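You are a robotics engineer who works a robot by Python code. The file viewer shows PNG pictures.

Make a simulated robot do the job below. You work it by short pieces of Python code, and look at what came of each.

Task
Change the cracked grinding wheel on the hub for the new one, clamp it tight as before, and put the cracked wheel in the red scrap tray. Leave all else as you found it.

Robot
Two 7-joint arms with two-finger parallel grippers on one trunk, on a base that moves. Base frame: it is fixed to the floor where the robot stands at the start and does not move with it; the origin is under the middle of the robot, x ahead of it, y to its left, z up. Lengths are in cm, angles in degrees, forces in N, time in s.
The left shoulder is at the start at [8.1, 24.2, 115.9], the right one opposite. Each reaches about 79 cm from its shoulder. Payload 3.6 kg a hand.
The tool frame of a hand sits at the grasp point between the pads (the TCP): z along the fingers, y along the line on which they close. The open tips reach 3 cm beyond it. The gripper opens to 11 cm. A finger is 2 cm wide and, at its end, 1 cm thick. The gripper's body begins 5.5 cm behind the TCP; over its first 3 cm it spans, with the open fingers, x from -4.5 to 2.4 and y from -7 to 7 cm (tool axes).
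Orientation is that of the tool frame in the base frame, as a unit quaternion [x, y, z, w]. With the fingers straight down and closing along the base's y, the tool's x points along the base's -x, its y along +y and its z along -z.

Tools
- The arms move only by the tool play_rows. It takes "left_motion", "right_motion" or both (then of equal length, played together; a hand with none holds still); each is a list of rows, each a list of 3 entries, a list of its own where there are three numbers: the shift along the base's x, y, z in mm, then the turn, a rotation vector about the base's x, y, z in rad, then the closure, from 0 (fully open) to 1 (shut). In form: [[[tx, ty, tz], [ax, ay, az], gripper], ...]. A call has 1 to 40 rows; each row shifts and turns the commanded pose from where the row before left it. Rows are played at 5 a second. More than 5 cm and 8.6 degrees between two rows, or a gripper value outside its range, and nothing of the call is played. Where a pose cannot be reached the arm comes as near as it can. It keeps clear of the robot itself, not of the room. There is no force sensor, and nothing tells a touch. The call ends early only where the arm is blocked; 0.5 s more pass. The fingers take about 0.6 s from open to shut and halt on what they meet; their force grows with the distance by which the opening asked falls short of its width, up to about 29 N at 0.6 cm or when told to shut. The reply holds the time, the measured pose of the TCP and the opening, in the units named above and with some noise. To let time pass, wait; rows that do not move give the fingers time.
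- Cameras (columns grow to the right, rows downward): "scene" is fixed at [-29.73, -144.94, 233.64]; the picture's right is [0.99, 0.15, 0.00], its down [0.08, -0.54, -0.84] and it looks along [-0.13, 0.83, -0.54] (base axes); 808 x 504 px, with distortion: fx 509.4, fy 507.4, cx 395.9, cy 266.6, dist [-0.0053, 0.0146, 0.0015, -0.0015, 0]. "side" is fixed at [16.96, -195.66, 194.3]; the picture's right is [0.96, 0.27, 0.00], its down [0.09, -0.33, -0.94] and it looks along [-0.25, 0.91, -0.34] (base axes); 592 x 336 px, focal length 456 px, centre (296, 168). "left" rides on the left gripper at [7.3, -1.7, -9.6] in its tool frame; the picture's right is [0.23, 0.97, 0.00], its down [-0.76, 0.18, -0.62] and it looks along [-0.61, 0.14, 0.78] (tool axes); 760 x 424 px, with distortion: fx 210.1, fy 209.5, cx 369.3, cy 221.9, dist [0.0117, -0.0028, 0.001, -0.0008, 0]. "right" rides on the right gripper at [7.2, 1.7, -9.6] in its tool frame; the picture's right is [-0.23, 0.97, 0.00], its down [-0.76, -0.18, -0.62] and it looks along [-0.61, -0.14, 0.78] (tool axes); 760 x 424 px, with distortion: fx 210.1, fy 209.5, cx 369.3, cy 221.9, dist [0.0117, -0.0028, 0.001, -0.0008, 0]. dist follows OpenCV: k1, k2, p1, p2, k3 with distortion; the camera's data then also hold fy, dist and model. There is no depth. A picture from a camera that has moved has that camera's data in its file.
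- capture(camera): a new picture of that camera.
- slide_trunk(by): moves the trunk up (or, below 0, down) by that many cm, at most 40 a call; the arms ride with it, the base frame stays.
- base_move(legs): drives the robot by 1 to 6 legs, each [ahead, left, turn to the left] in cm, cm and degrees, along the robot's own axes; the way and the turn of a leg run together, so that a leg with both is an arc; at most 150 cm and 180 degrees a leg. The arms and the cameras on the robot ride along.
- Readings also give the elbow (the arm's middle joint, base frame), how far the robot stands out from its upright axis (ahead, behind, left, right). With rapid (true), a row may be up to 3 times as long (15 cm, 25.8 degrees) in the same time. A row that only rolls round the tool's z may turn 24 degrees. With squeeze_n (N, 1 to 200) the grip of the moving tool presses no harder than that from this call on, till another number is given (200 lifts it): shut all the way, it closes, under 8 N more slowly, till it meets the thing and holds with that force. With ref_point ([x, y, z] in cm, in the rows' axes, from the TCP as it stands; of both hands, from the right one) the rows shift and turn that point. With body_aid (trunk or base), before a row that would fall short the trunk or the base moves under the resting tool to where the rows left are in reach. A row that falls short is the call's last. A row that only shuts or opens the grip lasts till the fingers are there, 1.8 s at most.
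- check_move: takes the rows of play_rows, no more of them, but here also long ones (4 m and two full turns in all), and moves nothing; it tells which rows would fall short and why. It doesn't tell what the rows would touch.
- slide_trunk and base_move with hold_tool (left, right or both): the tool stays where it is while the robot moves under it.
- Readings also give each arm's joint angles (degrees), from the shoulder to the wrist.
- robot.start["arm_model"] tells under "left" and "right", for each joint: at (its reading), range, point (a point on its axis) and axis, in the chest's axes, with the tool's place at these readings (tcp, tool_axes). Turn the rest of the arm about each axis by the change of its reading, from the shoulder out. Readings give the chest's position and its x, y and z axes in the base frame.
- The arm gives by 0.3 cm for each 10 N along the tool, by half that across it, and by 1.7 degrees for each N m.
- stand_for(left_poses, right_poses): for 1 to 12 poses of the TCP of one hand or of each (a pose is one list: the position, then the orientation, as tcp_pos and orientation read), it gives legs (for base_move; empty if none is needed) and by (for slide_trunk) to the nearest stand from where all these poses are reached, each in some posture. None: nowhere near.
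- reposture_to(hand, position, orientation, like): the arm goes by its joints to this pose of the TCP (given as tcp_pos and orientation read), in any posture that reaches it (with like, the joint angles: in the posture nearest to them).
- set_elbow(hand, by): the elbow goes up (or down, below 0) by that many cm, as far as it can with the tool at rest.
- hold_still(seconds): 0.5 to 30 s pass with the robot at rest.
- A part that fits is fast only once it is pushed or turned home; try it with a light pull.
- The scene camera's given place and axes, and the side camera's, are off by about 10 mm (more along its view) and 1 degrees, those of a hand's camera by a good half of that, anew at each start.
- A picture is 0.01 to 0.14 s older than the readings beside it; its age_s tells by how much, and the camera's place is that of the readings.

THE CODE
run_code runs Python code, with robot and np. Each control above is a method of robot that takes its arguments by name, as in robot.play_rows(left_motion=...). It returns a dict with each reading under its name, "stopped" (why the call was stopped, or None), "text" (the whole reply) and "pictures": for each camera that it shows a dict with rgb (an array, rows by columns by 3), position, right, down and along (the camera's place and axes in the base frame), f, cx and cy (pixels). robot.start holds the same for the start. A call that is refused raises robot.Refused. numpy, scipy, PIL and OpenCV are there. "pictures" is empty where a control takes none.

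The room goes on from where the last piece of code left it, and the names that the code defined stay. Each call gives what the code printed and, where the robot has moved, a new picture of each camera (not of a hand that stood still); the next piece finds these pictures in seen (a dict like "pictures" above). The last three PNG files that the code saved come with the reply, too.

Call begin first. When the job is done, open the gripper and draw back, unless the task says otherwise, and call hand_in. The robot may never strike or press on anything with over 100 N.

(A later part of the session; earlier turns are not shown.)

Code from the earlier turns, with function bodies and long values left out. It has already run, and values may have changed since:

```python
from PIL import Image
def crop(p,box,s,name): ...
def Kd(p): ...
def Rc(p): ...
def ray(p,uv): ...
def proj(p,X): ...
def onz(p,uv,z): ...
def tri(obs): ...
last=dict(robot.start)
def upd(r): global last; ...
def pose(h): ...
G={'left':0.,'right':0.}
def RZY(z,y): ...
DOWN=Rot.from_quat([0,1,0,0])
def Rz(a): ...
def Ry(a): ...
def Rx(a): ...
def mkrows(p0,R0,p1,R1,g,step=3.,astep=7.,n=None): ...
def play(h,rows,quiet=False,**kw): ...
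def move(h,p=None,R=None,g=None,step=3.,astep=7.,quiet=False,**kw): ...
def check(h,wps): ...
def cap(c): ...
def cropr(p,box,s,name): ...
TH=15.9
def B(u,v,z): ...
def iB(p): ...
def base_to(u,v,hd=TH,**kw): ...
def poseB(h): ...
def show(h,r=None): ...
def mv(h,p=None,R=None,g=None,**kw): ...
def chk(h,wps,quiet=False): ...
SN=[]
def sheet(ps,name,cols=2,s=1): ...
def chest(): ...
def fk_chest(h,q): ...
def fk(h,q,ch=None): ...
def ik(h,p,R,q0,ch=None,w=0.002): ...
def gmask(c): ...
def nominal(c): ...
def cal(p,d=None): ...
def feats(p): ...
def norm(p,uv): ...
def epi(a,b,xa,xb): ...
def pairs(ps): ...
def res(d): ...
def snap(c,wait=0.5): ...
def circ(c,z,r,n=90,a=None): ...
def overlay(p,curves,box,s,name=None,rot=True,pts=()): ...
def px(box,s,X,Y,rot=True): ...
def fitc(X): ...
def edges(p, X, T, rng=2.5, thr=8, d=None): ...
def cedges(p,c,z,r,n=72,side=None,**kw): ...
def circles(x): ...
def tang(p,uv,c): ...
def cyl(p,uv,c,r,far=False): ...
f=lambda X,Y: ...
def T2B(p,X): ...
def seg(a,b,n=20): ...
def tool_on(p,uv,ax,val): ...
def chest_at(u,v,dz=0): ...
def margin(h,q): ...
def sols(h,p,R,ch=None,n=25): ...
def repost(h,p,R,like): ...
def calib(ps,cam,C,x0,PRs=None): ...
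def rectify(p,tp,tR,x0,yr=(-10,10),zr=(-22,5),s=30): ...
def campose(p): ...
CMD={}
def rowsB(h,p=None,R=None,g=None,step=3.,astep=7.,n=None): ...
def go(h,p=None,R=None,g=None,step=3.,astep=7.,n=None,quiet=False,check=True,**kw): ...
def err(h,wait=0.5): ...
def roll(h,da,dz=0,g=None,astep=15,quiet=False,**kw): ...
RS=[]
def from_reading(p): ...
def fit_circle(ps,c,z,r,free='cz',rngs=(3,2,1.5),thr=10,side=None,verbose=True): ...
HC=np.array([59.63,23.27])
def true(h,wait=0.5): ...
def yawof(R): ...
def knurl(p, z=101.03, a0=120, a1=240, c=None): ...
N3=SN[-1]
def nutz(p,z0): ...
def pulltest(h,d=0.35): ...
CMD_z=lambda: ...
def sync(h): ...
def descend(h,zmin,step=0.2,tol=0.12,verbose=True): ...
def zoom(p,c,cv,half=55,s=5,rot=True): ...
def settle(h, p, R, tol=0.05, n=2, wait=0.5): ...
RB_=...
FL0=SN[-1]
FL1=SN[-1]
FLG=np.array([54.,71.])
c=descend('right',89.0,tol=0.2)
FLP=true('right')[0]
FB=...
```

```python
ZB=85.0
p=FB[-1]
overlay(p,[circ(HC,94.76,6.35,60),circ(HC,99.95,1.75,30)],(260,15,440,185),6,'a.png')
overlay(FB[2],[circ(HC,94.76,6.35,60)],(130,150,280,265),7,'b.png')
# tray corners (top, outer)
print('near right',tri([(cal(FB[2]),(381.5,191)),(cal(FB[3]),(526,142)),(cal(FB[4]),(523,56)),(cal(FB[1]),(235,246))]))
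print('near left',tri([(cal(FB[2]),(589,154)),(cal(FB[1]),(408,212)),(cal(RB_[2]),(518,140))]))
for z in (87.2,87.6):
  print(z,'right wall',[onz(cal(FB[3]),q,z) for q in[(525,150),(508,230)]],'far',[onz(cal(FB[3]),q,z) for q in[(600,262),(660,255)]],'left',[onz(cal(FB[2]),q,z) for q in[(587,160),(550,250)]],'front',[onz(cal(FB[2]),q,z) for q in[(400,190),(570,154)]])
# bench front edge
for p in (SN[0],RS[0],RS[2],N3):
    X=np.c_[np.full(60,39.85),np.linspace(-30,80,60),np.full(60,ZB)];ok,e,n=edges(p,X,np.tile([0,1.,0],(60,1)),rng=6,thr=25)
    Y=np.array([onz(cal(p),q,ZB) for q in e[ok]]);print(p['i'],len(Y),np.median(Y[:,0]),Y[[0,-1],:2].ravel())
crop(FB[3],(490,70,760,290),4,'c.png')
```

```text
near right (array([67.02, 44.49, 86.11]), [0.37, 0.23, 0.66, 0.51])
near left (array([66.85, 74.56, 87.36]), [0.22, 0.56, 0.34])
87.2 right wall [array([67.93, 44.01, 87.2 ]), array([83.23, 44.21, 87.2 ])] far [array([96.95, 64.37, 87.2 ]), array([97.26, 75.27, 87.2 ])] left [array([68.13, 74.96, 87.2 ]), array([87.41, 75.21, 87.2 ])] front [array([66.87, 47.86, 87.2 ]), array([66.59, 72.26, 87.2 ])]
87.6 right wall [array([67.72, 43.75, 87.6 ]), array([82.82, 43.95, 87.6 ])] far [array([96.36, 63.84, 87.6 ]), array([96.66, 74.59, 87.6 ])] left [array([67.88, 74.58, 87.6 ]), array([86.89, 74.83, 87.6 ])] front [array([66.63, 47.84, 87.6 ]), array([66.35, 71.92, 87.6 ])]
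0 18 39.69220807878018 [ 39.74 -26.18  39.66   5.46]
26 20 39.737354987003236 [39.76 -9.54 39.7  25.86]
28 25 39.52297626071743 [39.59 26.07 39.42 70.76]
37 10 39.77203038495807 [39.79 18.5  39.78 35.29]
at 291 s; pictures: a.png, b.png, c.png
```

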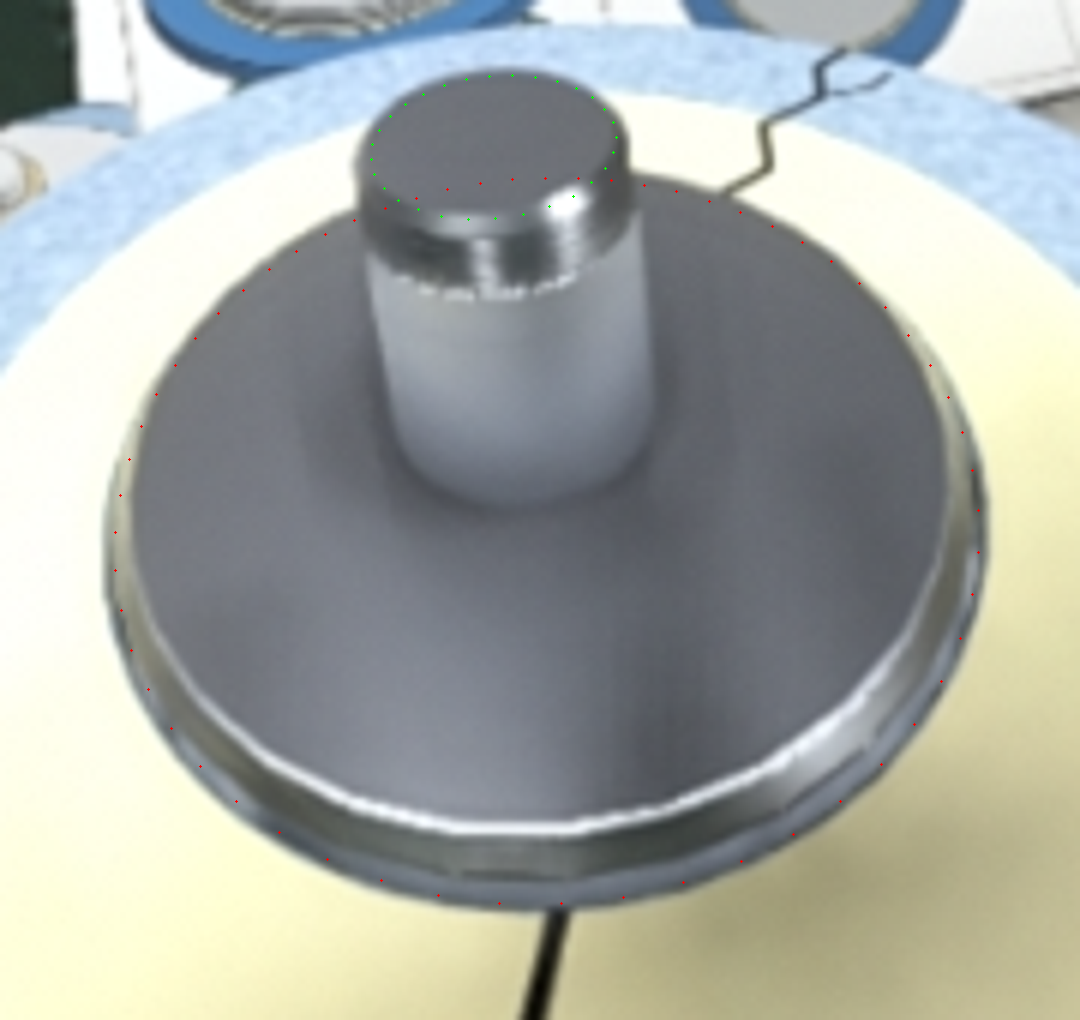

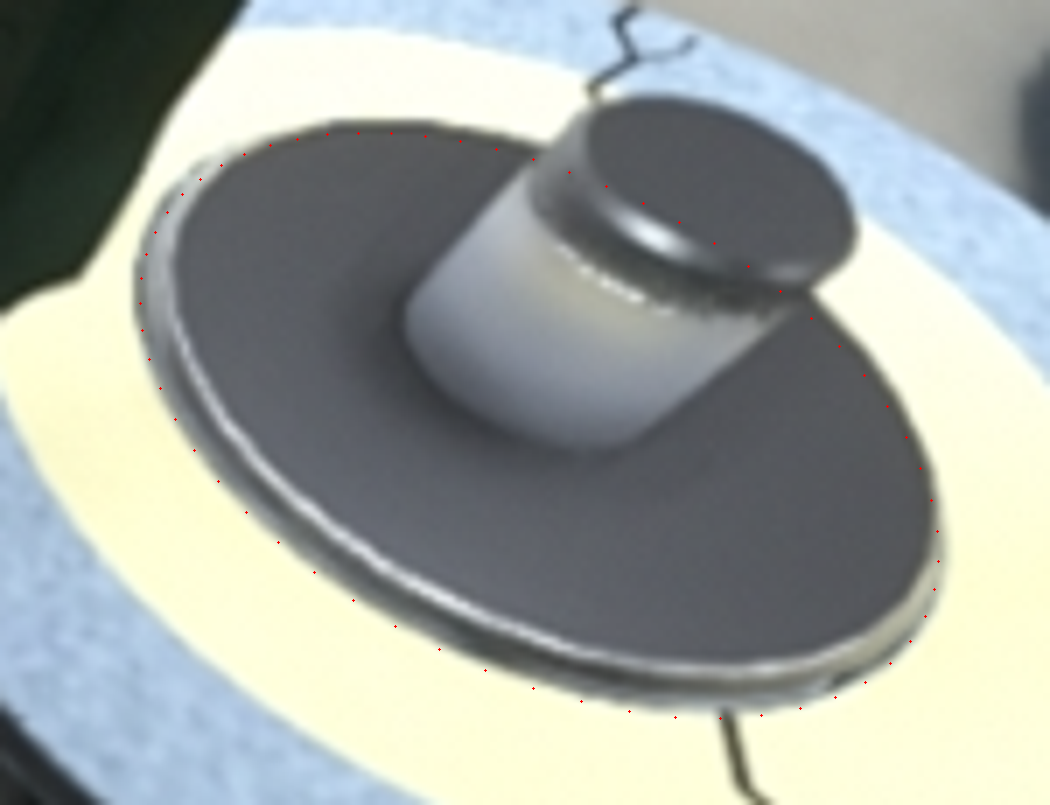

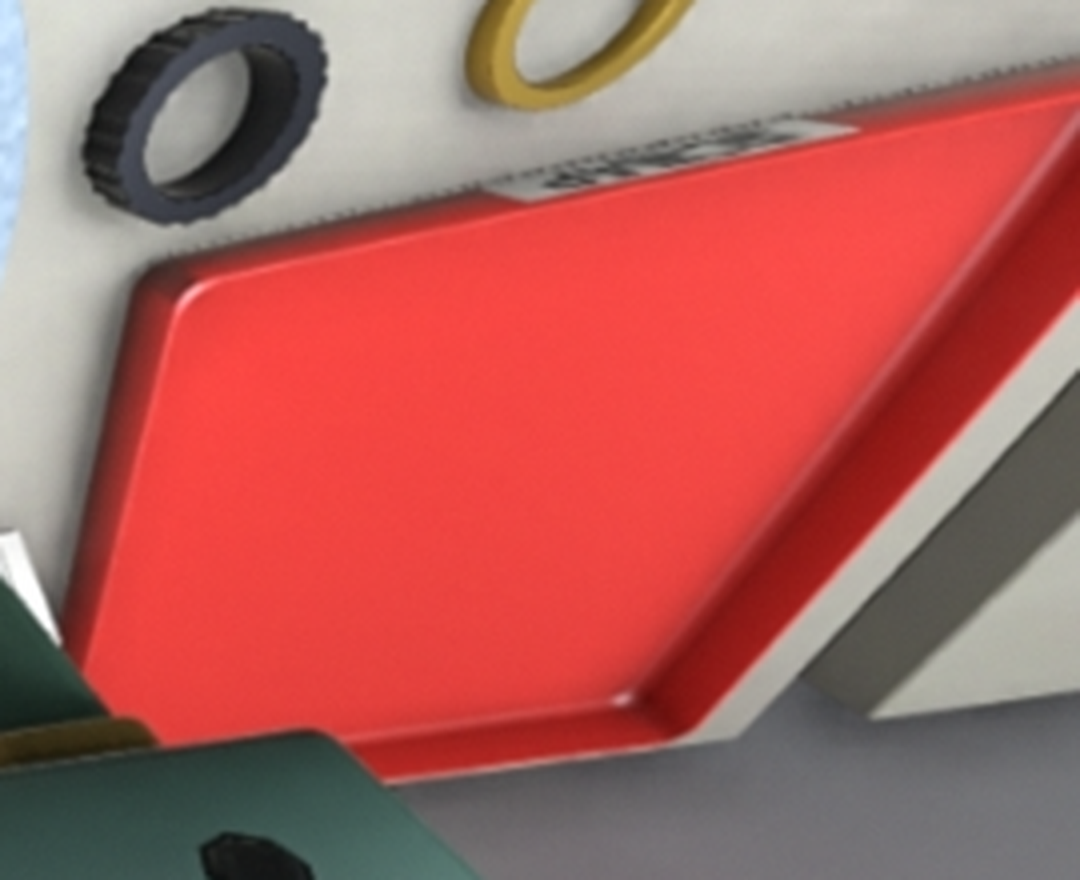

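```python
ZW=94.13
def pinchH(h,c,z,r=12.3,az=40):
    sg=1 if h=='left' else -1
    R=Rz(sg*(90-az))*Rx(-90*sg)*DOWN;d=R.as_matrix()[:,2]
    return np.r_[c,z]-d*r,R
SET=np.array([45.3,48.5])
for ub,vb in((-18,36),(-12,36)):
  ch=chest_at(ub,vb)
  for h in('left','right'):
    for nm,c,z in(('hub',HC,ZW),('up',HC,ZW+8),('set',SET,85.65)):
        S=sols(h,*pinchH(h,c,z),ch,n=10);S=[s for s in S if s[1][5]<0]
        print(ub,h,nm,[(round(m),np.round(q).tolist(),np.round(e).tolist()) for m,q,e in S[:2]])
```

```text
-18 left hub [(30, [54.0, 7.0, -53.0, 66.0, -10.0, -4.0, 139.0], [13.0, 62.0, 95.0]), (28, [52.0, 5.0, -48.0, 66.0, 36.0, -4.0, 89.0], [12.0, 61.0, 95.0])]
-18 left up [(20, [49.0, -3.0, -29.0, 76.0, 46.0, -27.0, 77.0], [12.0, 57.0, 94.0]), (15, [46.0, -8.0, -22.0, 76.0, 50.0, -32.0, 67.0], [11.0, 55.0, 93.0])]
-18 left set [(49, [39.0, 54.0, -67.0, 95.0, -115.0, -28.0, -87.0], [1.0, 84.0, 99.0]), (26, [28.0, 50.0, -51.0, 95.0, -138.0, -21.0, -74.0], [-2.0, 83.0, 96.0])]
-18 right hub [(45, [39.0, 22.0, -14.0, 73.0, 113.0, -40.0, 26.0], [7.0, 1.0, 92.0]), (25, [65.0, 44.0, -75.0, 73.0, -139.0, -23.0, -52.0], [10.0, -8.0, 103.0])]
-18 right up [(52, [84.0, 50.0, -93.0, 83.0, -112.0, -19.0, -67.0], [11.0, -10.0, 110.0]), (51, [84.0, 50.0, -92.0, 83.0, -113.0, -19.0, -67.0], [11.0, -10.0, 110.0])]
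-18 right set [(38, [63.0, 21.0, -101.0, 89.0, -48.0, -51.0, -134.0], [14.0, 3.0, 98.0]), (30, [22.0, 7.0, -41.0, 89.0, 9.0, -5.0, 97.0], [-1.0, 10.0, 86.0])]
-12 left hub [(33, [44.0, 10.0, -49.0, 84.0, -1.0, -14.0, 129.0], [15.0, 63.0, 92.0]), (28, [46.0, 12.0, -53.0, 84.0, -12.0, -15.0, 144.0], [16.0, 64.0, 92.0])]
-12 left up [(30, [55.0, 15.0, -55.0, 93.0, 5.0, -28.0, 142.0], [19.0, 66.0, 96.0]), (26, [42.0, 3.0, -35.0, 93.0, 29.0, -32.0, 100.0], [15.0, 60.0, 91.0])]
-12 left set [(38, [60.0, 62.0, -104.0, 106.0, -84.0, -50.0, -101.0], [9.0, 86.0, 105.0]), (38, [35.0, 61.0, -73.0, 106.0, -101.0, -35.0, -100.0], [4.0, 86.0, 101.0])]
-12 right hub [(42, [26.0, 19.0, -4.0, 91.0, 101.0, -45.0, 38.0], [7.0, 2.0, 89.0]), (0, [46.0, 49.0, -53.0, 91.0, -164.0, -12.0, -43.0], [10.0, -10.0, 99.0])]
-12 right up [(44, [73.0, 59.0, -81.0, 100.0, -95.0, -13.0, -94.0], [13.0, -13.0, 108.0]), (44, [45.0, 49.0, -40.0, 100.0, 103.0, -12.0, 52.0], [10.0, -11.0, 100.0])]
-12 right set [(37, [65.0, 22.0, -109.0, 100.0, -40.0, -64.0, -135.0], [20.0, 2.0, 98.0]), (31, [15.0, 11.0, -45.0, 100.0, -35.0, -10.0, 141.0], [1.0, 8.0, 86.0])]
at 291 s; pictures: none, as the robot has not moved
```

```python
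def bend(h,q):
    p,R,pts=fk(h,q);f=pts[5]-pts[3];return np.degrees(np.arccos(f@R[:,2]/np.linalg.norm(f)))
for az in(50,58,65):
  for D in(52,58,64,70):
    ch=chest_at(HC[0]-D,HC[1]);q=np.array([50,40,-40,100,120,-60,50.]);o=[]
    for z in(102,ZW,85.65):
        q,e=ik('left',*pinchH('left',HC,z,az=az),q,ch);el=fk('left',q,ch)[2][3]
        o.append(f"{np.round(q).astype(int).tolist()} e{e:.1f} el{np.round(el-[HC[0]-D,HC[1],0]).astype(int).tolist()}")
    print(az,D,' | '.join(o))
```

```text
50 52 [7, 18, -10, 136, 73, -52, 75] e0.0 el[9, 33, 86] | [-1, 16, -10, 126, 85, -43, 49] e0.0 el[5, 32, 86] | [-4, 9, -7, 111, 102, -47, 21] e0.0 el[3, 29, 86]
50 58 [18, 21, -14, 124, 75, -47, 74] e0.0 el[15, 35, 88] | [11, 18, -14, 115, 87, -40, 48] e0.0 el[12, 33, 87] | [7, 10, -10, 100, 104, -45, 21] e0.0 el[9, 29, 85]
50 64 [30, 25, -21, 111, 80, -40, 69] e0.0 el[20, 36, 90] | [23, 20, -19, 102, 93, -37, 44] e0.0 el[17, 34, 88] | [18, 10, -12, 88, 108, -45, 18] e0.0 el[15, 29, 86]
50 70 [42, 27, -30, 96, 91, -31, 59] e0.0 el[25, 37, 94] | [34, 19, -24, 87, 104, -35, 34] e0.0 el[23, 33, 90] | [30, 10, -15, 72, 116, -45, 12] e0.0 el[21, 29, 89]
58 52 [15, 35, -17, 129, 89, -38, 66] e0.0 el[13, 42, 91] | [7, 28, -15, 119, 103, -41, 41] e0.0 el[10, 38, 88] | [3, 19, -12, 105, 115, -49, 19] e0.0 el[7, 34, 86]
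58 58 [29, 38, -27, 117, 97, -32, 59] e0.0 el[19, 42, 93] | [20, 30, -22, 107, 109, -38, 36] e0.0 el[16, 39, 90] | [15, 20, -17, 93, 120, -48, 16] e0.0 el[14, 34, 87]
58 64 [39, 35, -31, 103, 108, -35, 50] e0.0 el[23, 41, 95] | [31, 27, -25, 93, 117, -41, 31] e0.0 el[21, 37, 91] | [27, 18, -20, 79, 126, -50, 13] e0.0 el[19, 33, 89]
58 70 [47, 28, -31, 86, 116, -42, 41] e0.0 el[27, 37, 96] | [41, 21, -25, 77, 123, -47, 25] e0.0 el[26, 34, 92] | [39, 13, -20, 60, 130, -57, 8] e0.0 el[25, 30, 91]
65 52 [24, 44, -25, 122, 112, -35, 49] e0.0 el[16, 45, 95] | [15, 36, -21, 112, 121, -42, 30] e0.0 el[13, 41, 91] | [11, 27, -19, 98, 129, -52, 14] e0.0 el[11, 37, 88]
65 58 [34, 38, -27, 109, 118, -41, 45] e0.0 el[21, 42, 94] | [26, 31, -24, 99, 125, -47, 29] e0.0 el[18, 39, 91] | [22, 23, -21, 85, 131, -56, 14] e0.0 el[17, 36, 89]
65 64 [43, 32, -28, 93, 124, -48, 41] e0.0 el[25, 39, 95] | [36, 26, -25, 84, 129, -53, 27] e0.0 el[23, 37, 92] | [34, 19, -22, 68, 135, -62, 12] e0.0 el[23, 33, 90]
65 70 [52, 25, -29, 75, 129, -56, 35] e0.0 el[29, 36, 97] | [47, 19, -25, 65, 133, -61, 22] e0.0 el[28, 33, 94] | [48, 12, -21, 44, 139, -71, 7] e0.0 el[29, 30, 94]
at 291 s; pictures: none, as the robot has not moved
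```

```python
AZ=58
go('right',(55,28,112),Ry(-20)*Rx(30)*DOWN,quiet=True)
base_to(HC[0]-62,HC[1])
sync('left');sync('right')
for h in('left','right'):
    p,R=pinchH(h,HC,104,r=18,az=AZ)
    try: go(h,p,R,g=0.64)
    except RuntimeError as e: print(e)
```

```text
None [-8.37, 21.75, 16.0] [-2.09 23.21  0.  ]
sync left [ 39.97  61.56 112.1 ]
sync right [ 47.6   -8.38 111.62]
left p [ 50.27  38.49 103.95] z [0.534, -0.846, -0.003] y [0.001, 0.004, -1.0] w 4.0 J [51.2, 60.3, -54.3, 114.7, 151.3, -13.0, 12.0] t 301.3 
right p [ 50.09   8.07 103.91] z [0.53, 0.848, -0.002] y [0.006, -0.001, 1.0] w 3.95 J [51.9, 62.1, -55.8, 114.7, 160.8, -13.6, 3.8] t 303.8
at 304 s; pictures: scene, right, left, side
```

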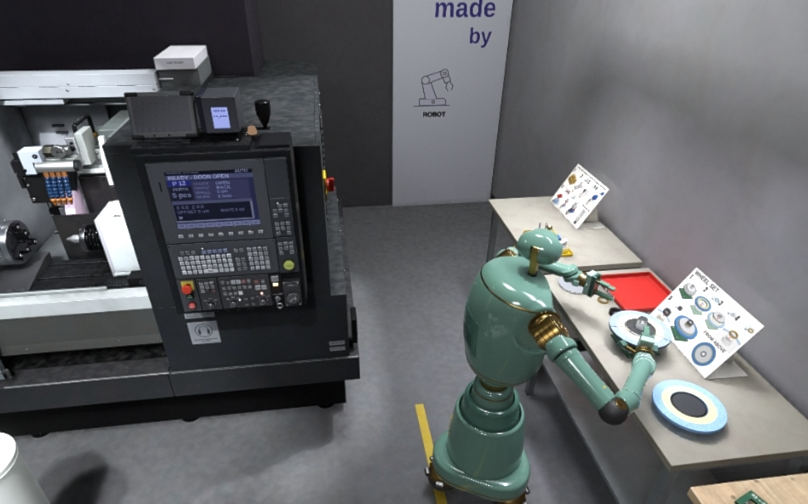

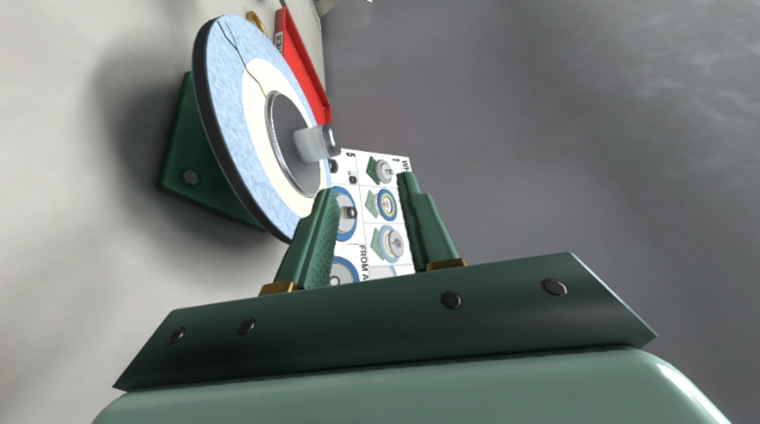

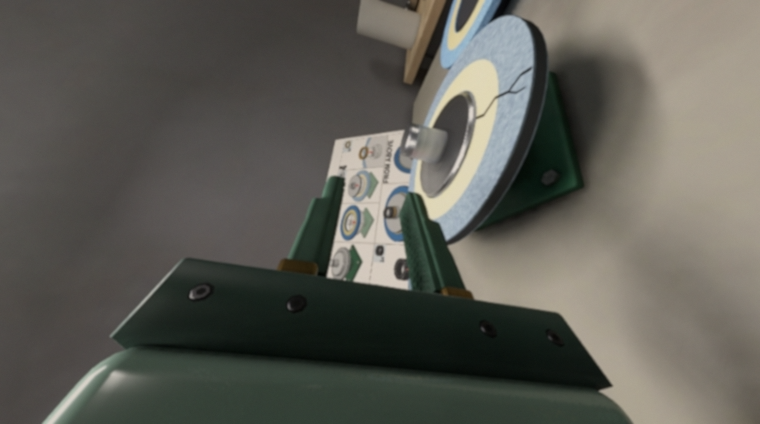

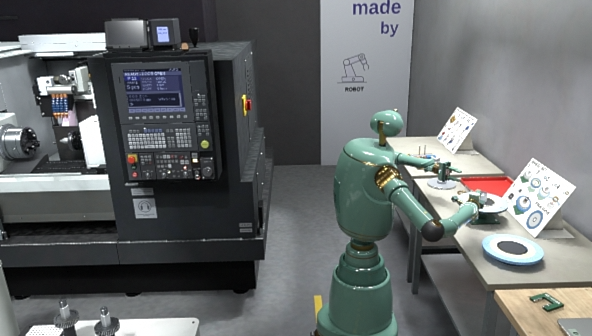

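```python
for h in('left','right'):
    r=upd(robot.set_elbow(hand=h,by=-7));show(h,r);print(iB(last[h+'_elbow']))
def go2(pl,pr,g=None,step=2.,astep=5.,n=None,quiet=False,check=True,**kw):
    tg={'left':pl,'right':pr}
    if n is None:
        n=1
        for h in tg:
            if tg[h] is not None:
                n=max(n,int(np.ceil(np.linalg.norm(tg[h][0]-CMD[h][0])/step)),int(np.ceil(np.degrees((tg[h][1]*CMD[h][1].inv()).magnitude())/astep)))
    old=dict(CMD),dict(G);rows={h:rowsB(h,*(tg[h] if tg[h] is not None else (None,None)),g,n=n) for h in tg}
    for i in range(0,n,40):
        a=dict(left_motion=rows['left'][i:i+40],right_motion=rows['right'][i:i+40])
        if check:
            t=robot.check_move(**a)['text']
            if 'every row' not in t:
                if i==0: CMD.update(old[0]);G.update(old[1])
                raise RuntimeError(t)
        r=upd(robot.play_rows(**a,**kw))
        if r['stopped']: show('left',r);show('right',r);raise RuntimeError(r['stopped'])
    if not quiet: show('left');show('right')
sync('left');sync('right')
go2(pinchH('left',HC,ZW,18,AZ),pinchH('right',HC,ZW,18,AZ))
err('left');err('right')
cv=[circ(HC,94.78,12.5),circ(HC,93.48,12.5),circ(HC,93.48,8.8)]
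Image.fromarray(np.hstack([overlay(p,cv,(270,0,470,300),3,rot=False) for p in SN[-2:]])).save('a.png')
```

```text
left p [ 50.19  38.57 103.9 ] z [0.534, -0.846, -0.004] y [-0.002, 0.004, -1.0] w 4.0 J [33.4, 48.7, -28.5, 114.9, 114.2, -29.1, 49.3] t 304.9 
[16.35 70.11 97.72]
right p [ 50.1    8.04 103.9 ] z [0.53, 0.848, -0.004] y [0.006, 0.0, 1.0] w 3.95 J [32.2, 49.5, -27.1, 115.0, 116.5, -29.6, 47.8] t 306.1 
[ 16.16 -23.36  97.65]
sync left [ 50.14  38.49 104.01]
sync right [ 50.08   8.07 103.9 ]
left p [50.09 38.42 94.08] z [0.526, -0.851, 0.005] y [-0.001, -0.006, -1.0] w 4.0 J [21.4, 36.7, -21.8, 103.4, 125.7, -39.2, 26.2] t 310.3 
right p [50.06  7.87 94.24] z [0.53, 0.848, 0.002] y [-0.006, 0.001, 1.0] w 3.95 J [20.6, 37.7, -20.8, 104.0, 126.1, -39.1, 25.9] t 310.3 
left pose [50.14 38.49 94.15] err [ 0.05 -0.04  0.02] rot [-0.33 -0.04 -0.38] | read-err [ 0.   -0.11 -0.04] w 4.0
right pose [50.09  7.9  94.26] err [-0.01 -0.11  0.13] rot [-0.08 -0.32  0.06] | read-err [-0.03 -0.14  0.12] w 3.95
at 311 s; pictures: scene, right, left, side, a.png
```

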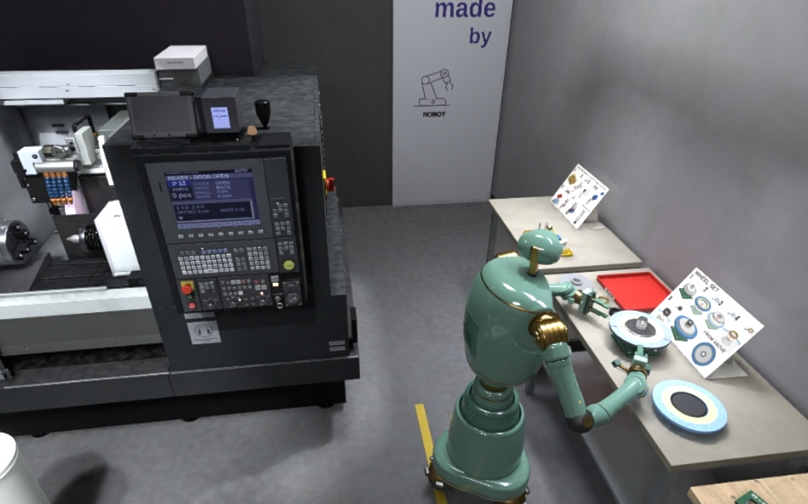

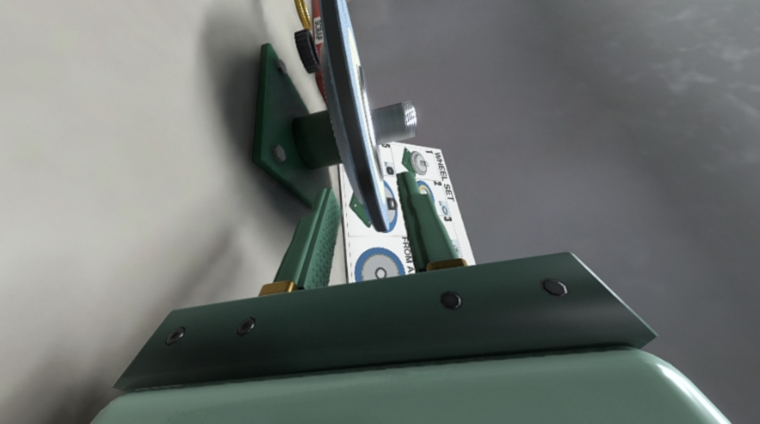

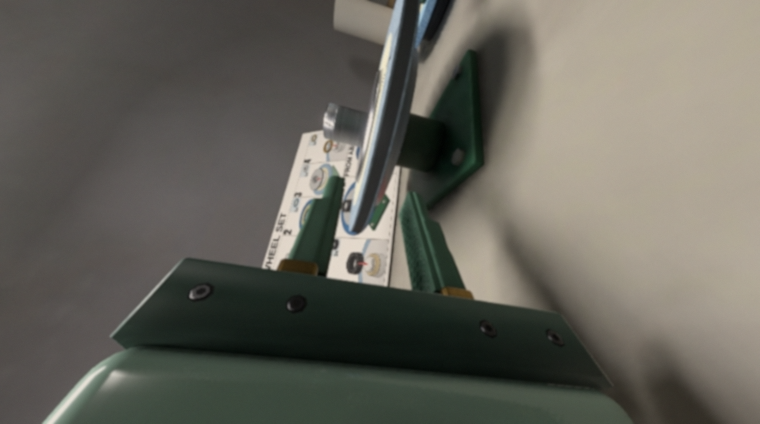

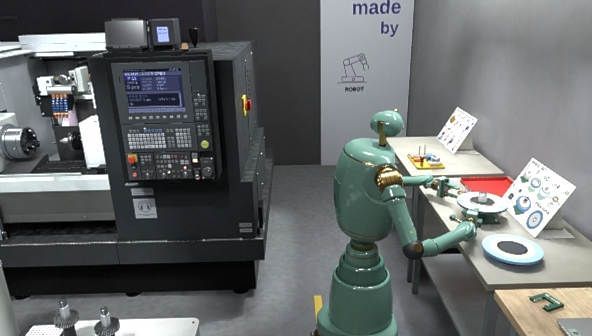

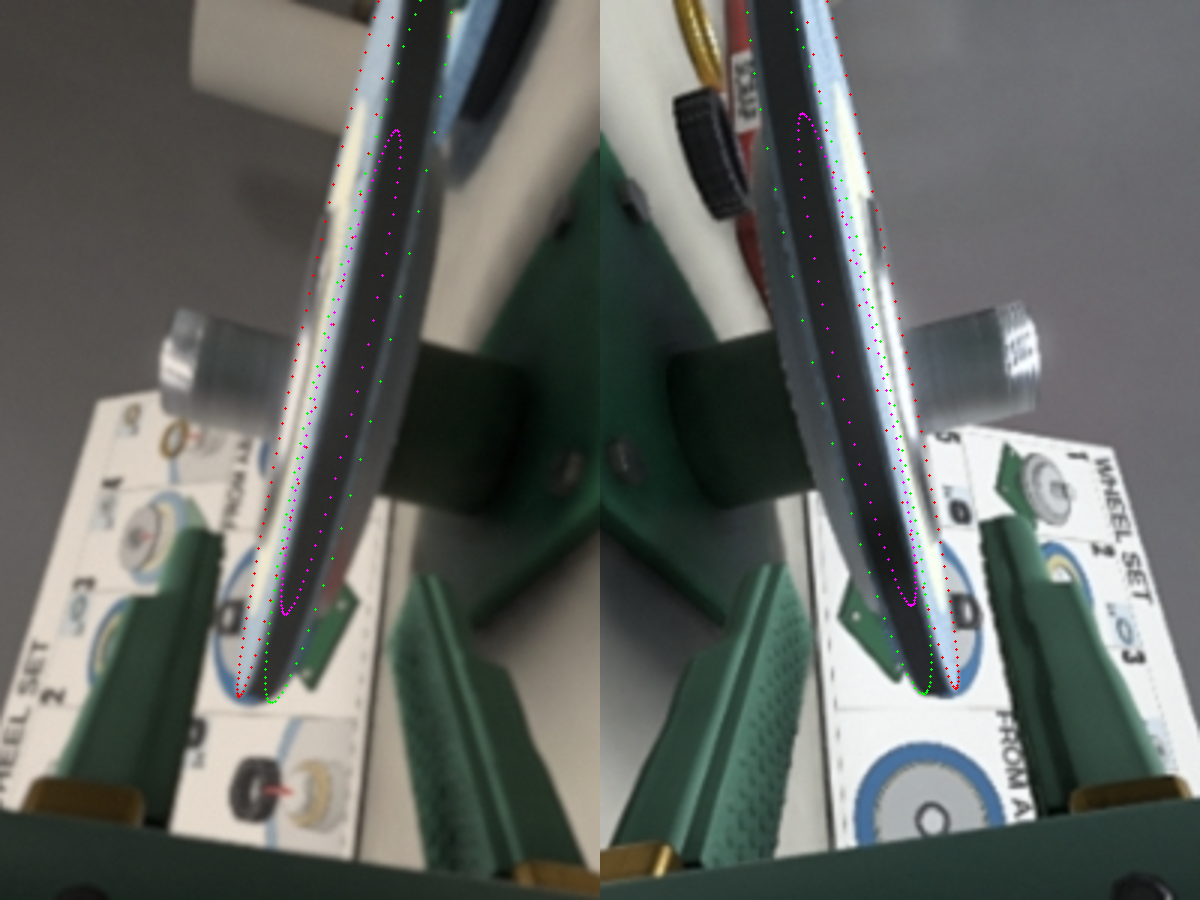

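```python
CMD['right']=(CMD['right'][0]+[0,-0.1,0.12],CMD['right'][1])
go2(pinchH('left',HC,ZW,12.5,AZ),pinchH('right',HC,ZW,12.5,AZ),step=1,quiet=True)
err('left');err('right')
go2(None,None,g=0.83,quiet=True);go2(None,None,g=1,quiet=True)
err('left');err('right');W0=SN[-2:]
```

```text
left pose [53.07 33.93 94.14] err [0.06 0.06 0.01] rot [-0.28 -0.   -0.36] | read-err [ 0.14  0.06 -0.01] w 4.0
right pose [52.95 12.75 94.23] err [-0.06  0.08  0.1 ] rot [-0.12 -0.26  0.  ] | read-err [-0.03  0.08  0.15] w 3.95
left pose [52.97 33.97 94.09] err [-0.04  0.09 -0.04] rot [-0.07 -0.05 -0.39] | read-err [-0.02  0.1  -0.06] w 1.27
right pose [53.08 12.81 94.07] err [ 0.07  0.14 -0.06] rot [-0.09 -0.09  0.06] | read-err [ 0.07  0.17 -0.09] w 1.28
at 316 s; pictures: scene, right, left, side
```

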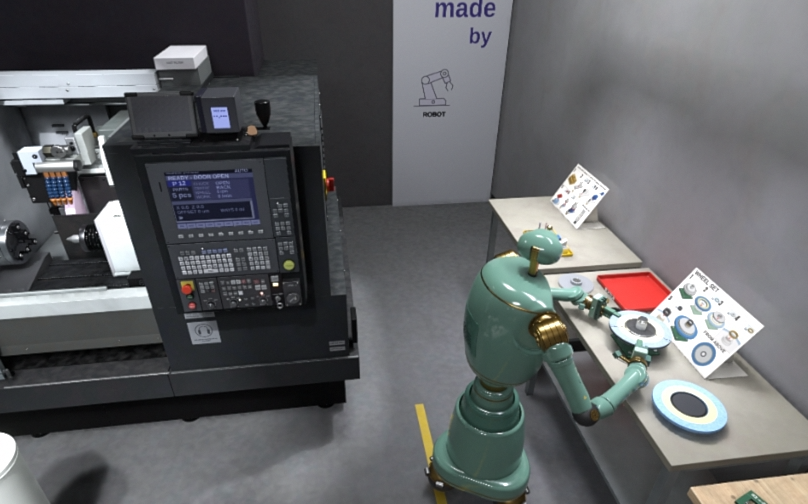

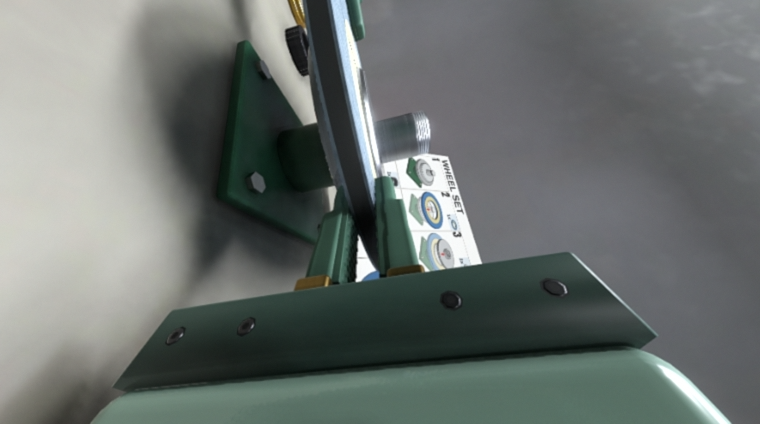

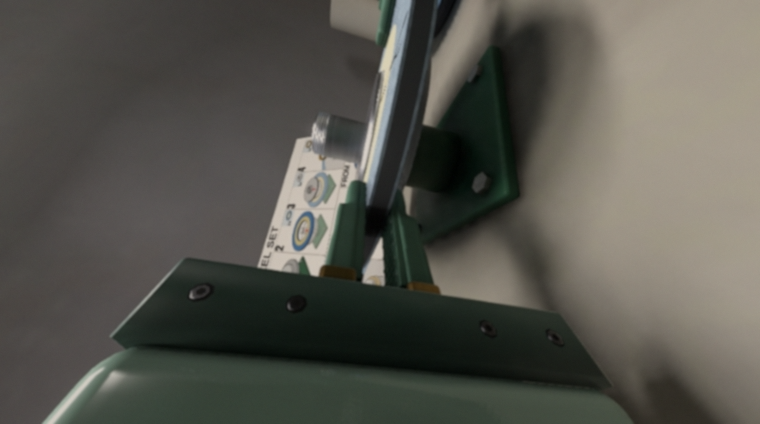

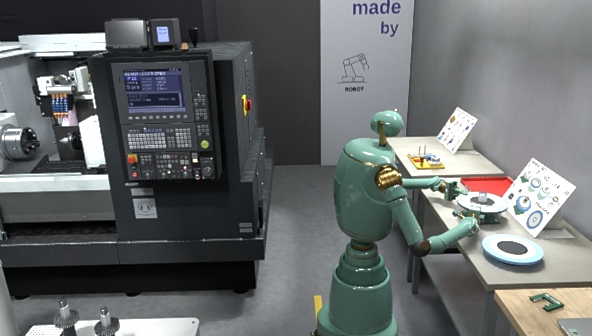

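```python
def shift2(d,rot=None,about=None,**kw):
    t=[]
    for h in('left','right'):
        p,R=CMD[h]
        if rot is not None: p=about+rot.apply(p-about);R=rot*R
        t.append((p+np.array(d,float),R))
    go2(*t,**kw)
def err2(wait=0.5):
    a=err('left',wait);b=err('right',wait);return a,b
for dz in(0.4,0.4,0.5,0.6,0.8):
    shift2((0,0,dz),step=0.2,quiet=True);a,b=err2()
    if min(a[0][2],b[0][2])<-0.55: print('binding');break
```

```text
left pose [53.13 33.94 94.28] err [ 0.13  0.07 -0.25] rot [-0.22  0.63 -0.29] | read-err [ 0.14  0.07 -0.21] w 1.27
right pose [53.15 12.7  94.41] err [ 0.14  0.03 -0.12] rot [-0.32  0.52 -0.07] | read-err [ 0.07  0.04 -0.14] w 1.28
left pose [53.04 33.89 94.65] err [ 0.04  0.02 -0.28] rot [-0.27  0.5  -0.24] | read-err [ 0.05  0.13 -0.27] w 1.27
right pose [53.14 12.63 94.74] err [ 0.13 -0.04 -0.19] rot [-0.28  0.54 -0.05] | read-err [ 0.09 -0.09 -0.17] w 1.28
left pose [53.13 33.86 95.15] err [ 0.12 -0.01 -0.28] rot [-0.19  0.57 -0.28] | read-err [ 0.09 -0.02 -0.35] w 1.27
right pose [53.13 12.68 95.32] err [ 0.12  0.02 -0.11] rot [-0.25  0.5  -0.1 ] | read-err [ 0.07  0.02 -0.13] w 1.28
left pose [53.16 33.84 95.86] err [ 0.15 -0.03 -0.17] rot [-0.25  0.54 -0.28] | read-err [ 0.16 -0.07 -0.22] w 1.27
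right pose [53.12 12.66 95.86] err [ 0.11 -0.01 -0.17] rot [-0.29  0.51 -0.1 ] | read-err [ 0.09  0.02 -0.18] w 1.28
left pose [53.08 33.9  96.52] err [ 0.08  0.03 -0.31] rot [-0.24  0.56 -0.33] | read-err [ 0.02  0.07 -0.31] w 1.27
right pose [53.12 12.7  96.68] err [ 0.11  0.03 -0.15] rot [-0.37  0.58 -0.03] | read-err [ 0.12 -0.07 -0.16] w 1.28
at 326 s; pictures: scene, right, left, side
```

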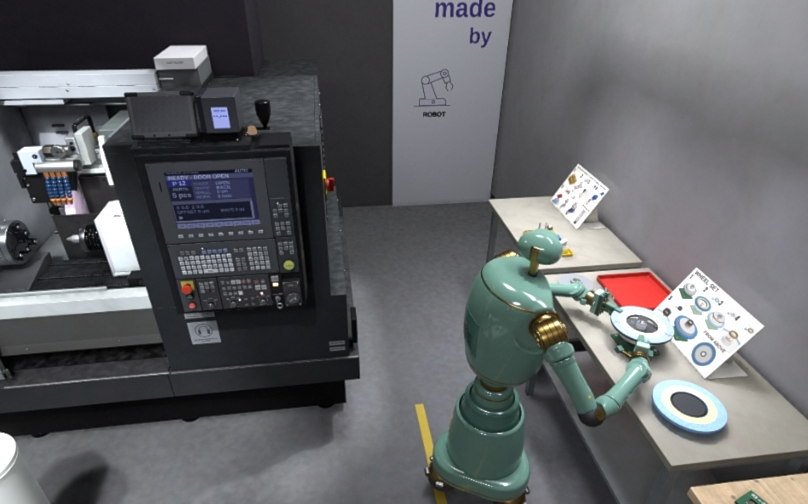

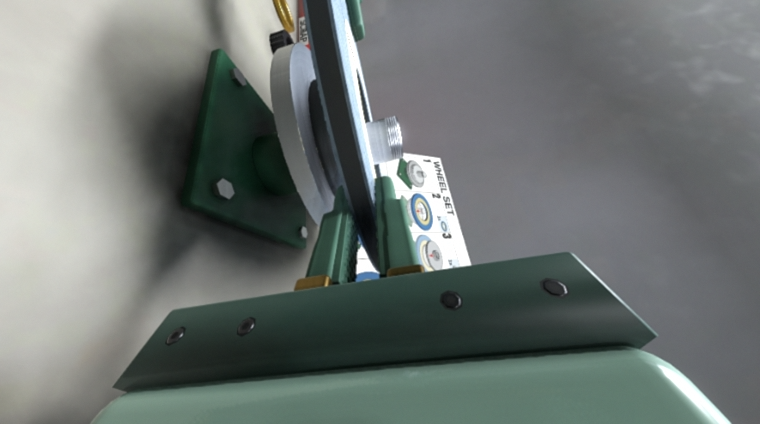

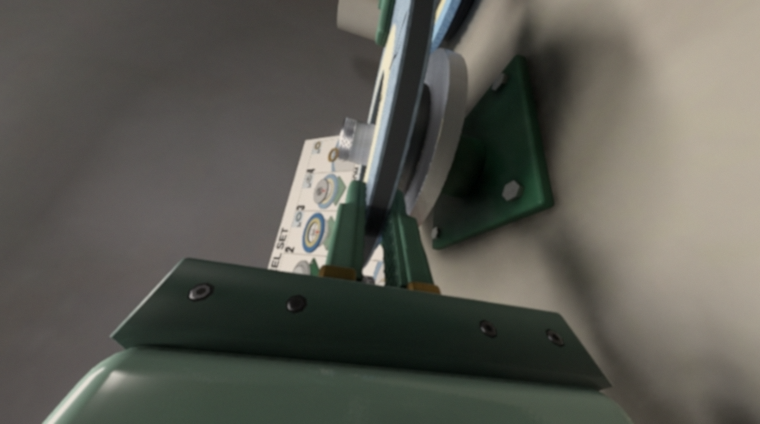

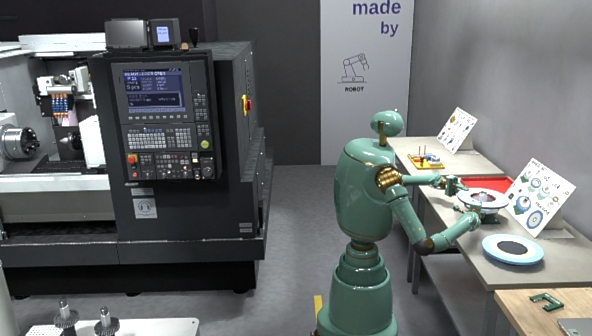

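```python
shift2((0,0,6.2),step=0.6,quiet=True);err2()
SET=np.array([43.6,48.3])
def basemove(du,dv,**kw):
    # shift the base in bench axes, keep the commanded poses in step
    x0,y0,h0=last['robot x, y, heading'];d=Rz(TH-h0).apply([du,dv,0])
    r=upd(robot.base_move(legs=[[float(d[0]),float(d[1]),0.]],**kw));x1,y1,h1=last['robot x, y, heading']
    a=iB([x0,y0,0]);b=iB([x1,y1,0]);dR=Rz(h1-h0)
    for h in CMD: CMD[h]=(b+dR.apply(CMD[h][0]-a),dR*CMD[h][1])
    print('base',b,h1,r['stopped']);return r
basemove(SET[0]-HC[0],0);err2()
basemove(0,SET[1]-HC[1]);err2()
def centre2(): 
    return np.mean([true(h,0.5)[0]+true(h,0)[1].as_matrix()[:,2]*12.5 for h in('left','right')],0)
print(centre2())
```

```text
left pose [ 53.1   34.03 102.78] err [ 0.1   0.16 -0.25] rot [-0.12  0.51 -0.14] | read-err [ 0.08  0.15 -0.26] w 1.27
right pose [ 53.1   12.75 102.75] err [ 0.09  0.08 -0.28] rot [-0.16  0.47 -0.12] | read-err [ 0.07  0.04 -0.3 ] w 1.28
base [-18.34  23.48   0.  ] 16.0 None
left pose [ 37.35  33.75 102.8 ] err [ 0.6  -0.37 -0.23] rot [-0.24  1.21 -0.35] | read-err [ 0.62 -0.31 -0.28] w 1.27
right pose [ 37.32  12.47 102.9 ] err [ 0.57 -0.44 -0.13] rot [-0.22  0.65  0.08] | read-err [ 0.55 -0.46 -0.09] w 1.28
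base [-18.42  48.66   0.  ] 16.3 None
left pose [ 37.3   59.1  102.75] err [ 0.72 -0.48 -0.28] rot [-0.2   0.55 -0.71] | read-err [ 0.73 -0.52 -0.32] w 1.27
right pose [ 37.32  37.87 102.77] err [ 0.62 -0.51 -0.26] rot [-0.23  0.6  -0.23] | read-err [ 0.56 -0.48 -0.3 ] w 1.28
[ 43.9   48.45 102.65]
at 337 s; pictures: scene, right, left, side
```

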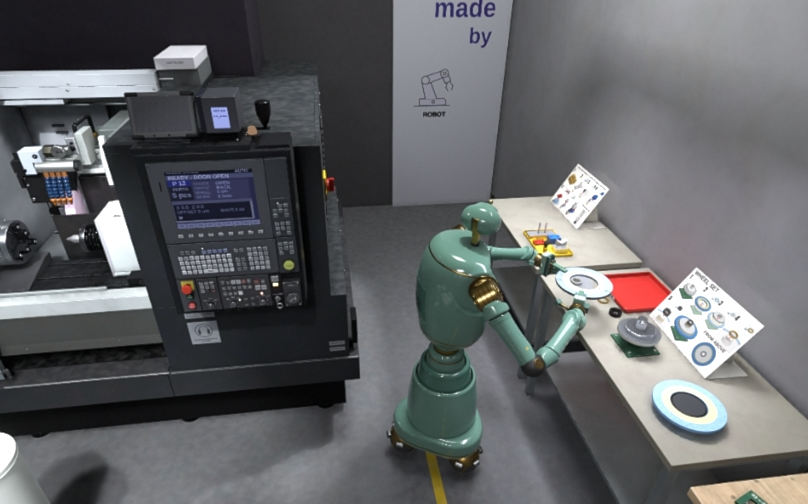

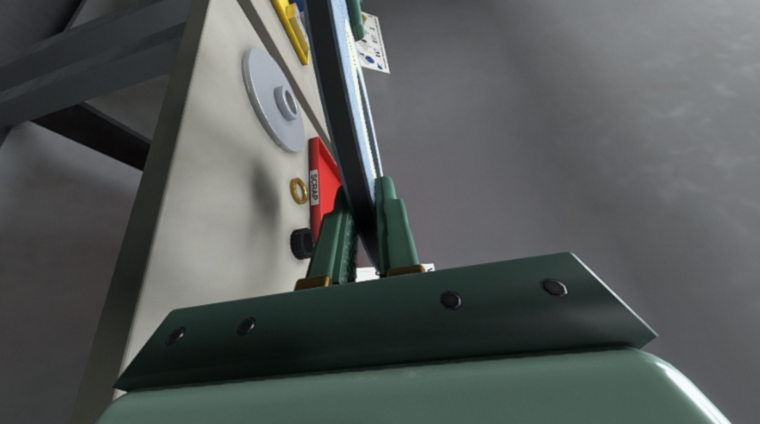

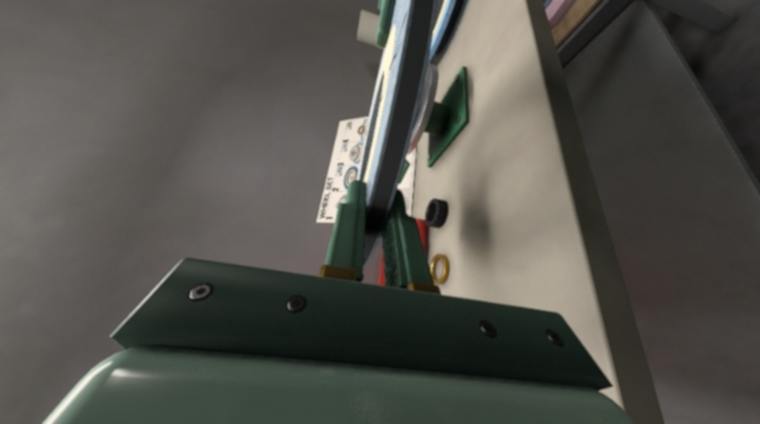

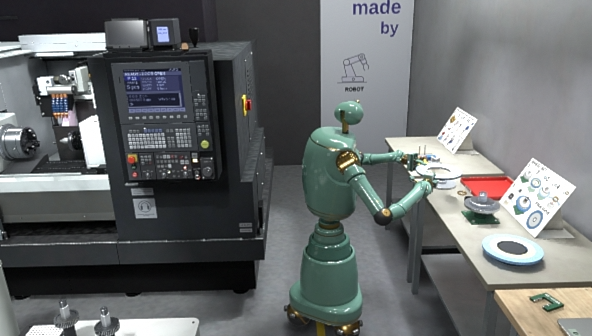

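```python
def resync2():
    t={h:true(h) for h in CMD};off=np.mean([t[h][0]-CMD[h][0] for h in CMD],0)
    for h in CMD: CMD[h]=(CMD[h][0]+off,CMD[h][1])
    print('offset',off)
resync2()
c=centre2()
shift2((43.3-c[0],0,89.7-c[2]),step=1.2,quiet=True);err2();print(centre2())
ims=[]
for h in('left','right'):
    p=snap(h);tp,R=true(h,0);sg=1 if h=='left' else -1
    print(h,'lower tip corners',[tp+R.apply([x,0.65*sg,3]) for x in(-1,1)],'motor box',tp+R.apply([-4.5,0,-5.5]))
    X=np.c_[np.full(60,39.7),np.linspace(30,70,60),np.full(60,ZB)];p['nomask']=False
    ok,e,n=edges(p,X,np.tile([0,1.,0],(60,1)),rng=6,thr=15);Y=np.array([onz(cal(p),q,ZB) for q in e[ok]]);print(len(Y),np.percentile(Y[:,0],[20,50,80]))
    ims.append(overlay(p,[X],(180,0,580,300),2,rot=False))
Image.fromarray(np.hstack(ims)).save('a.png')
```

```text
offset [ 0.71 -0.52 -0.32]
left pose [36.53 59.16 89.94] err [-0.14  0.11  0.16] rot [-0.13  0.64 -0.7 ] | read-err [-0.13  0.09  0.07] w 1.27
right pose [36.52 37.81 89.88] err [-0.25 -0.04  0.1 ] rot [-0.17  0.66 -0.61] | read-err [-0.34 -0.02  0.07] w 1.28
[43.19 48.41 89.77]
left lower tip corners [array([38.97, 57.05, 89.14]), array([37.27, 55.99, 89.16])] motor box [37.45 66.12 89.78]
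36 [38.93 39.   39.37]
right lower tip corners [array([38.97, 39.8 , 89.18]), array([37.28, 40.87, 89.2 ])] motor box [37.38 30.75 89.87]
38 [39.35 39.58 40.43]
at 346 s; pictures: scene, right, left, side, a.png
```

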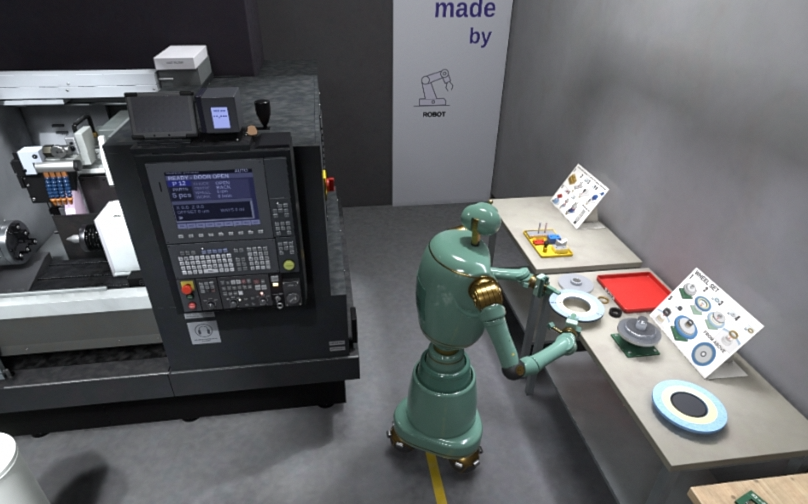

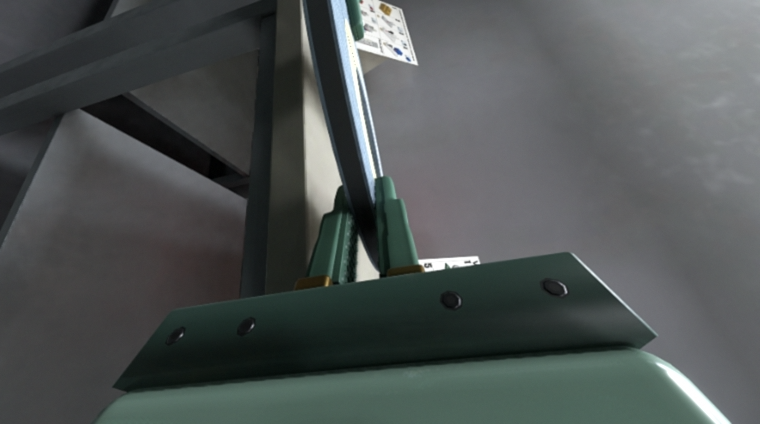

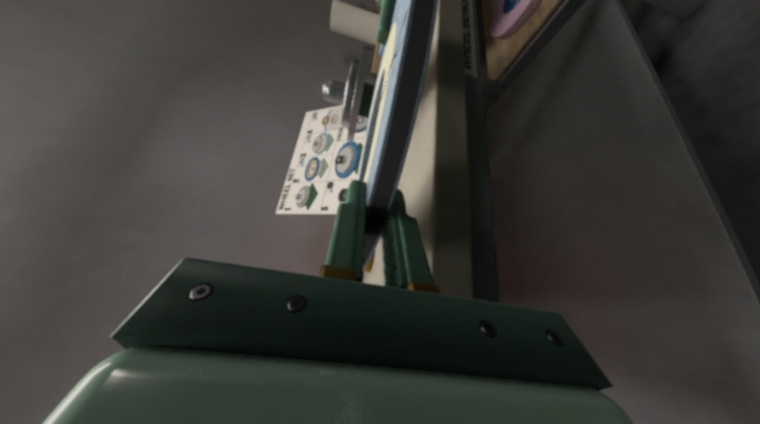

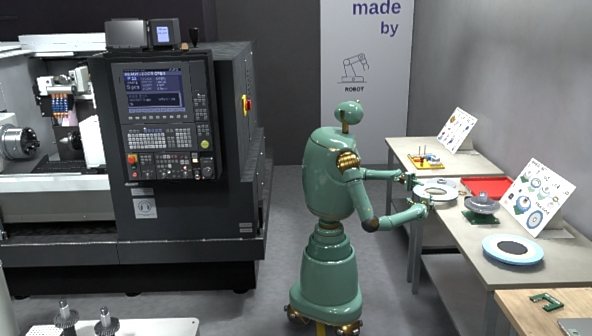

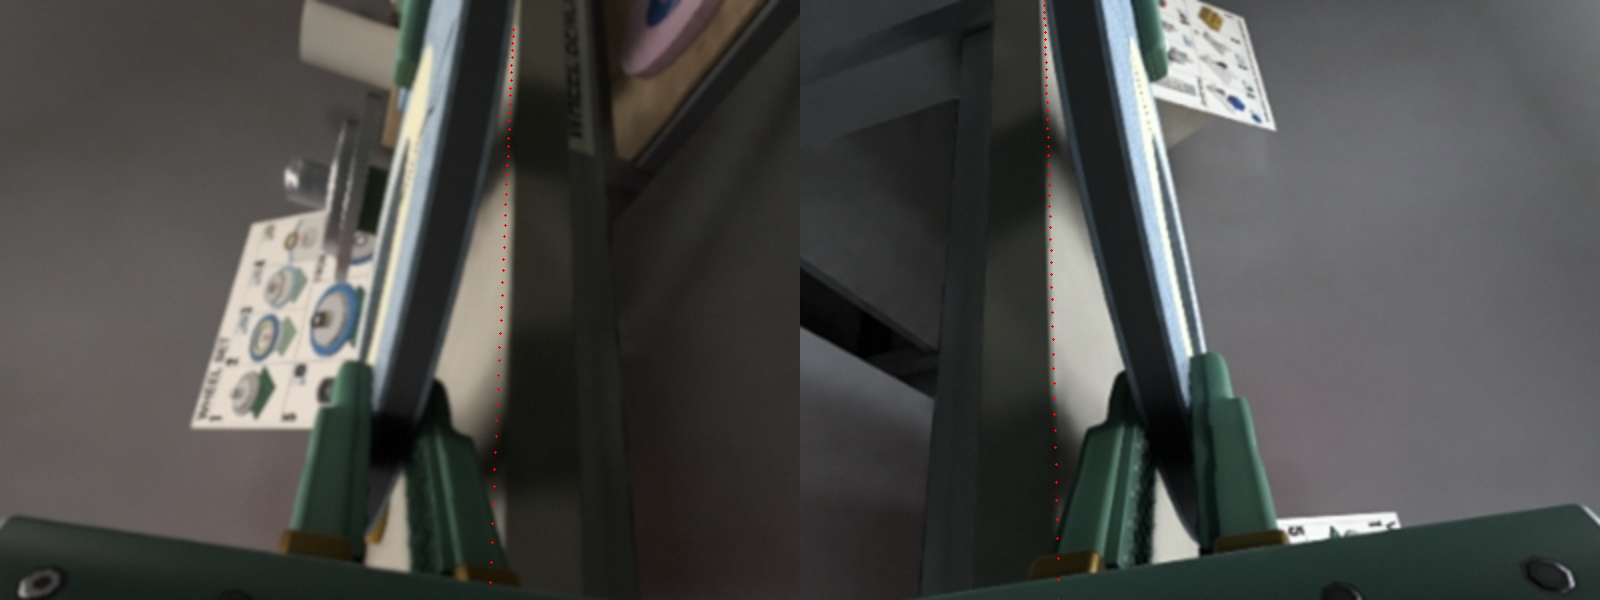

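```python
def descend2(total,step=0.25,tol=0.2):
    upd(robot.hold_still(seconds=0.5));z0={h:poseB(h)[0][2] for h in CMD};d=0
    while d<total-1e-6:
        shift2((0,0,-step),quiet=True,check=False);d+=step
        lag={h:poseB(h)[0][2]-(z0[h]-d) for h in CMD}
        print('  d %.2f'%d,*['%s z %.2f lag %.2f'%(h,poseB(h)[0][2],lag[h]) for h in CMD])
        if max(lag.values())>tol:
            upd(robot.hold_still(seconds=0.5));lag={h:poseB(h)[0][2]-(z0[h]-d) for h in CMD}
            if max(lag.values())>tol: print('contact');return True
    return False
shift2((0,0,-2.4),step=0.6,quiet=True)
descend2(2.25,tol=0.25);err2()
```

```text
d 0.25 left z 87.09 lag -0.06 right z 87.15 lag -0.03
  d 0.50 left z 86.88 lag -0.02 right z 87.07 lag 0.14
  d 0.75 left z 86.63 lag -0.02 right z 86.73 lag 0.05
  d 1.00 left z 86.46 lag 0.06 right z 86.48 lag 0.05
  d 1.25 left z 86.20 lag 0.05 right z 86.28 lag 0.10
  d 1.50 left z 85.80 lag -0.10 right z 86.02 lag 0.09
  d 1.75 left z 85.70 lag 0.05 right z 85.73 lag 0.05
  d 2.00 left z 85.67 lag 0.27 right z 85.64 lag 0.21
contact
left pose [36.63 59.16 85.68] err [-0.04  0.11  0.3 ] rot [-0.1  -0.11 -0.5 ] | read-err [-0.03  0.13  0.29] w 1.27
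right pose [36.56 37.91 85.67] err [-0.21  0.05  0.29] rot [-0.03  0.08 -0.52] | read-err [-0.29 -0.05  0.26] w 1.28
at 354 s; pictures: scene, right, left, side
```

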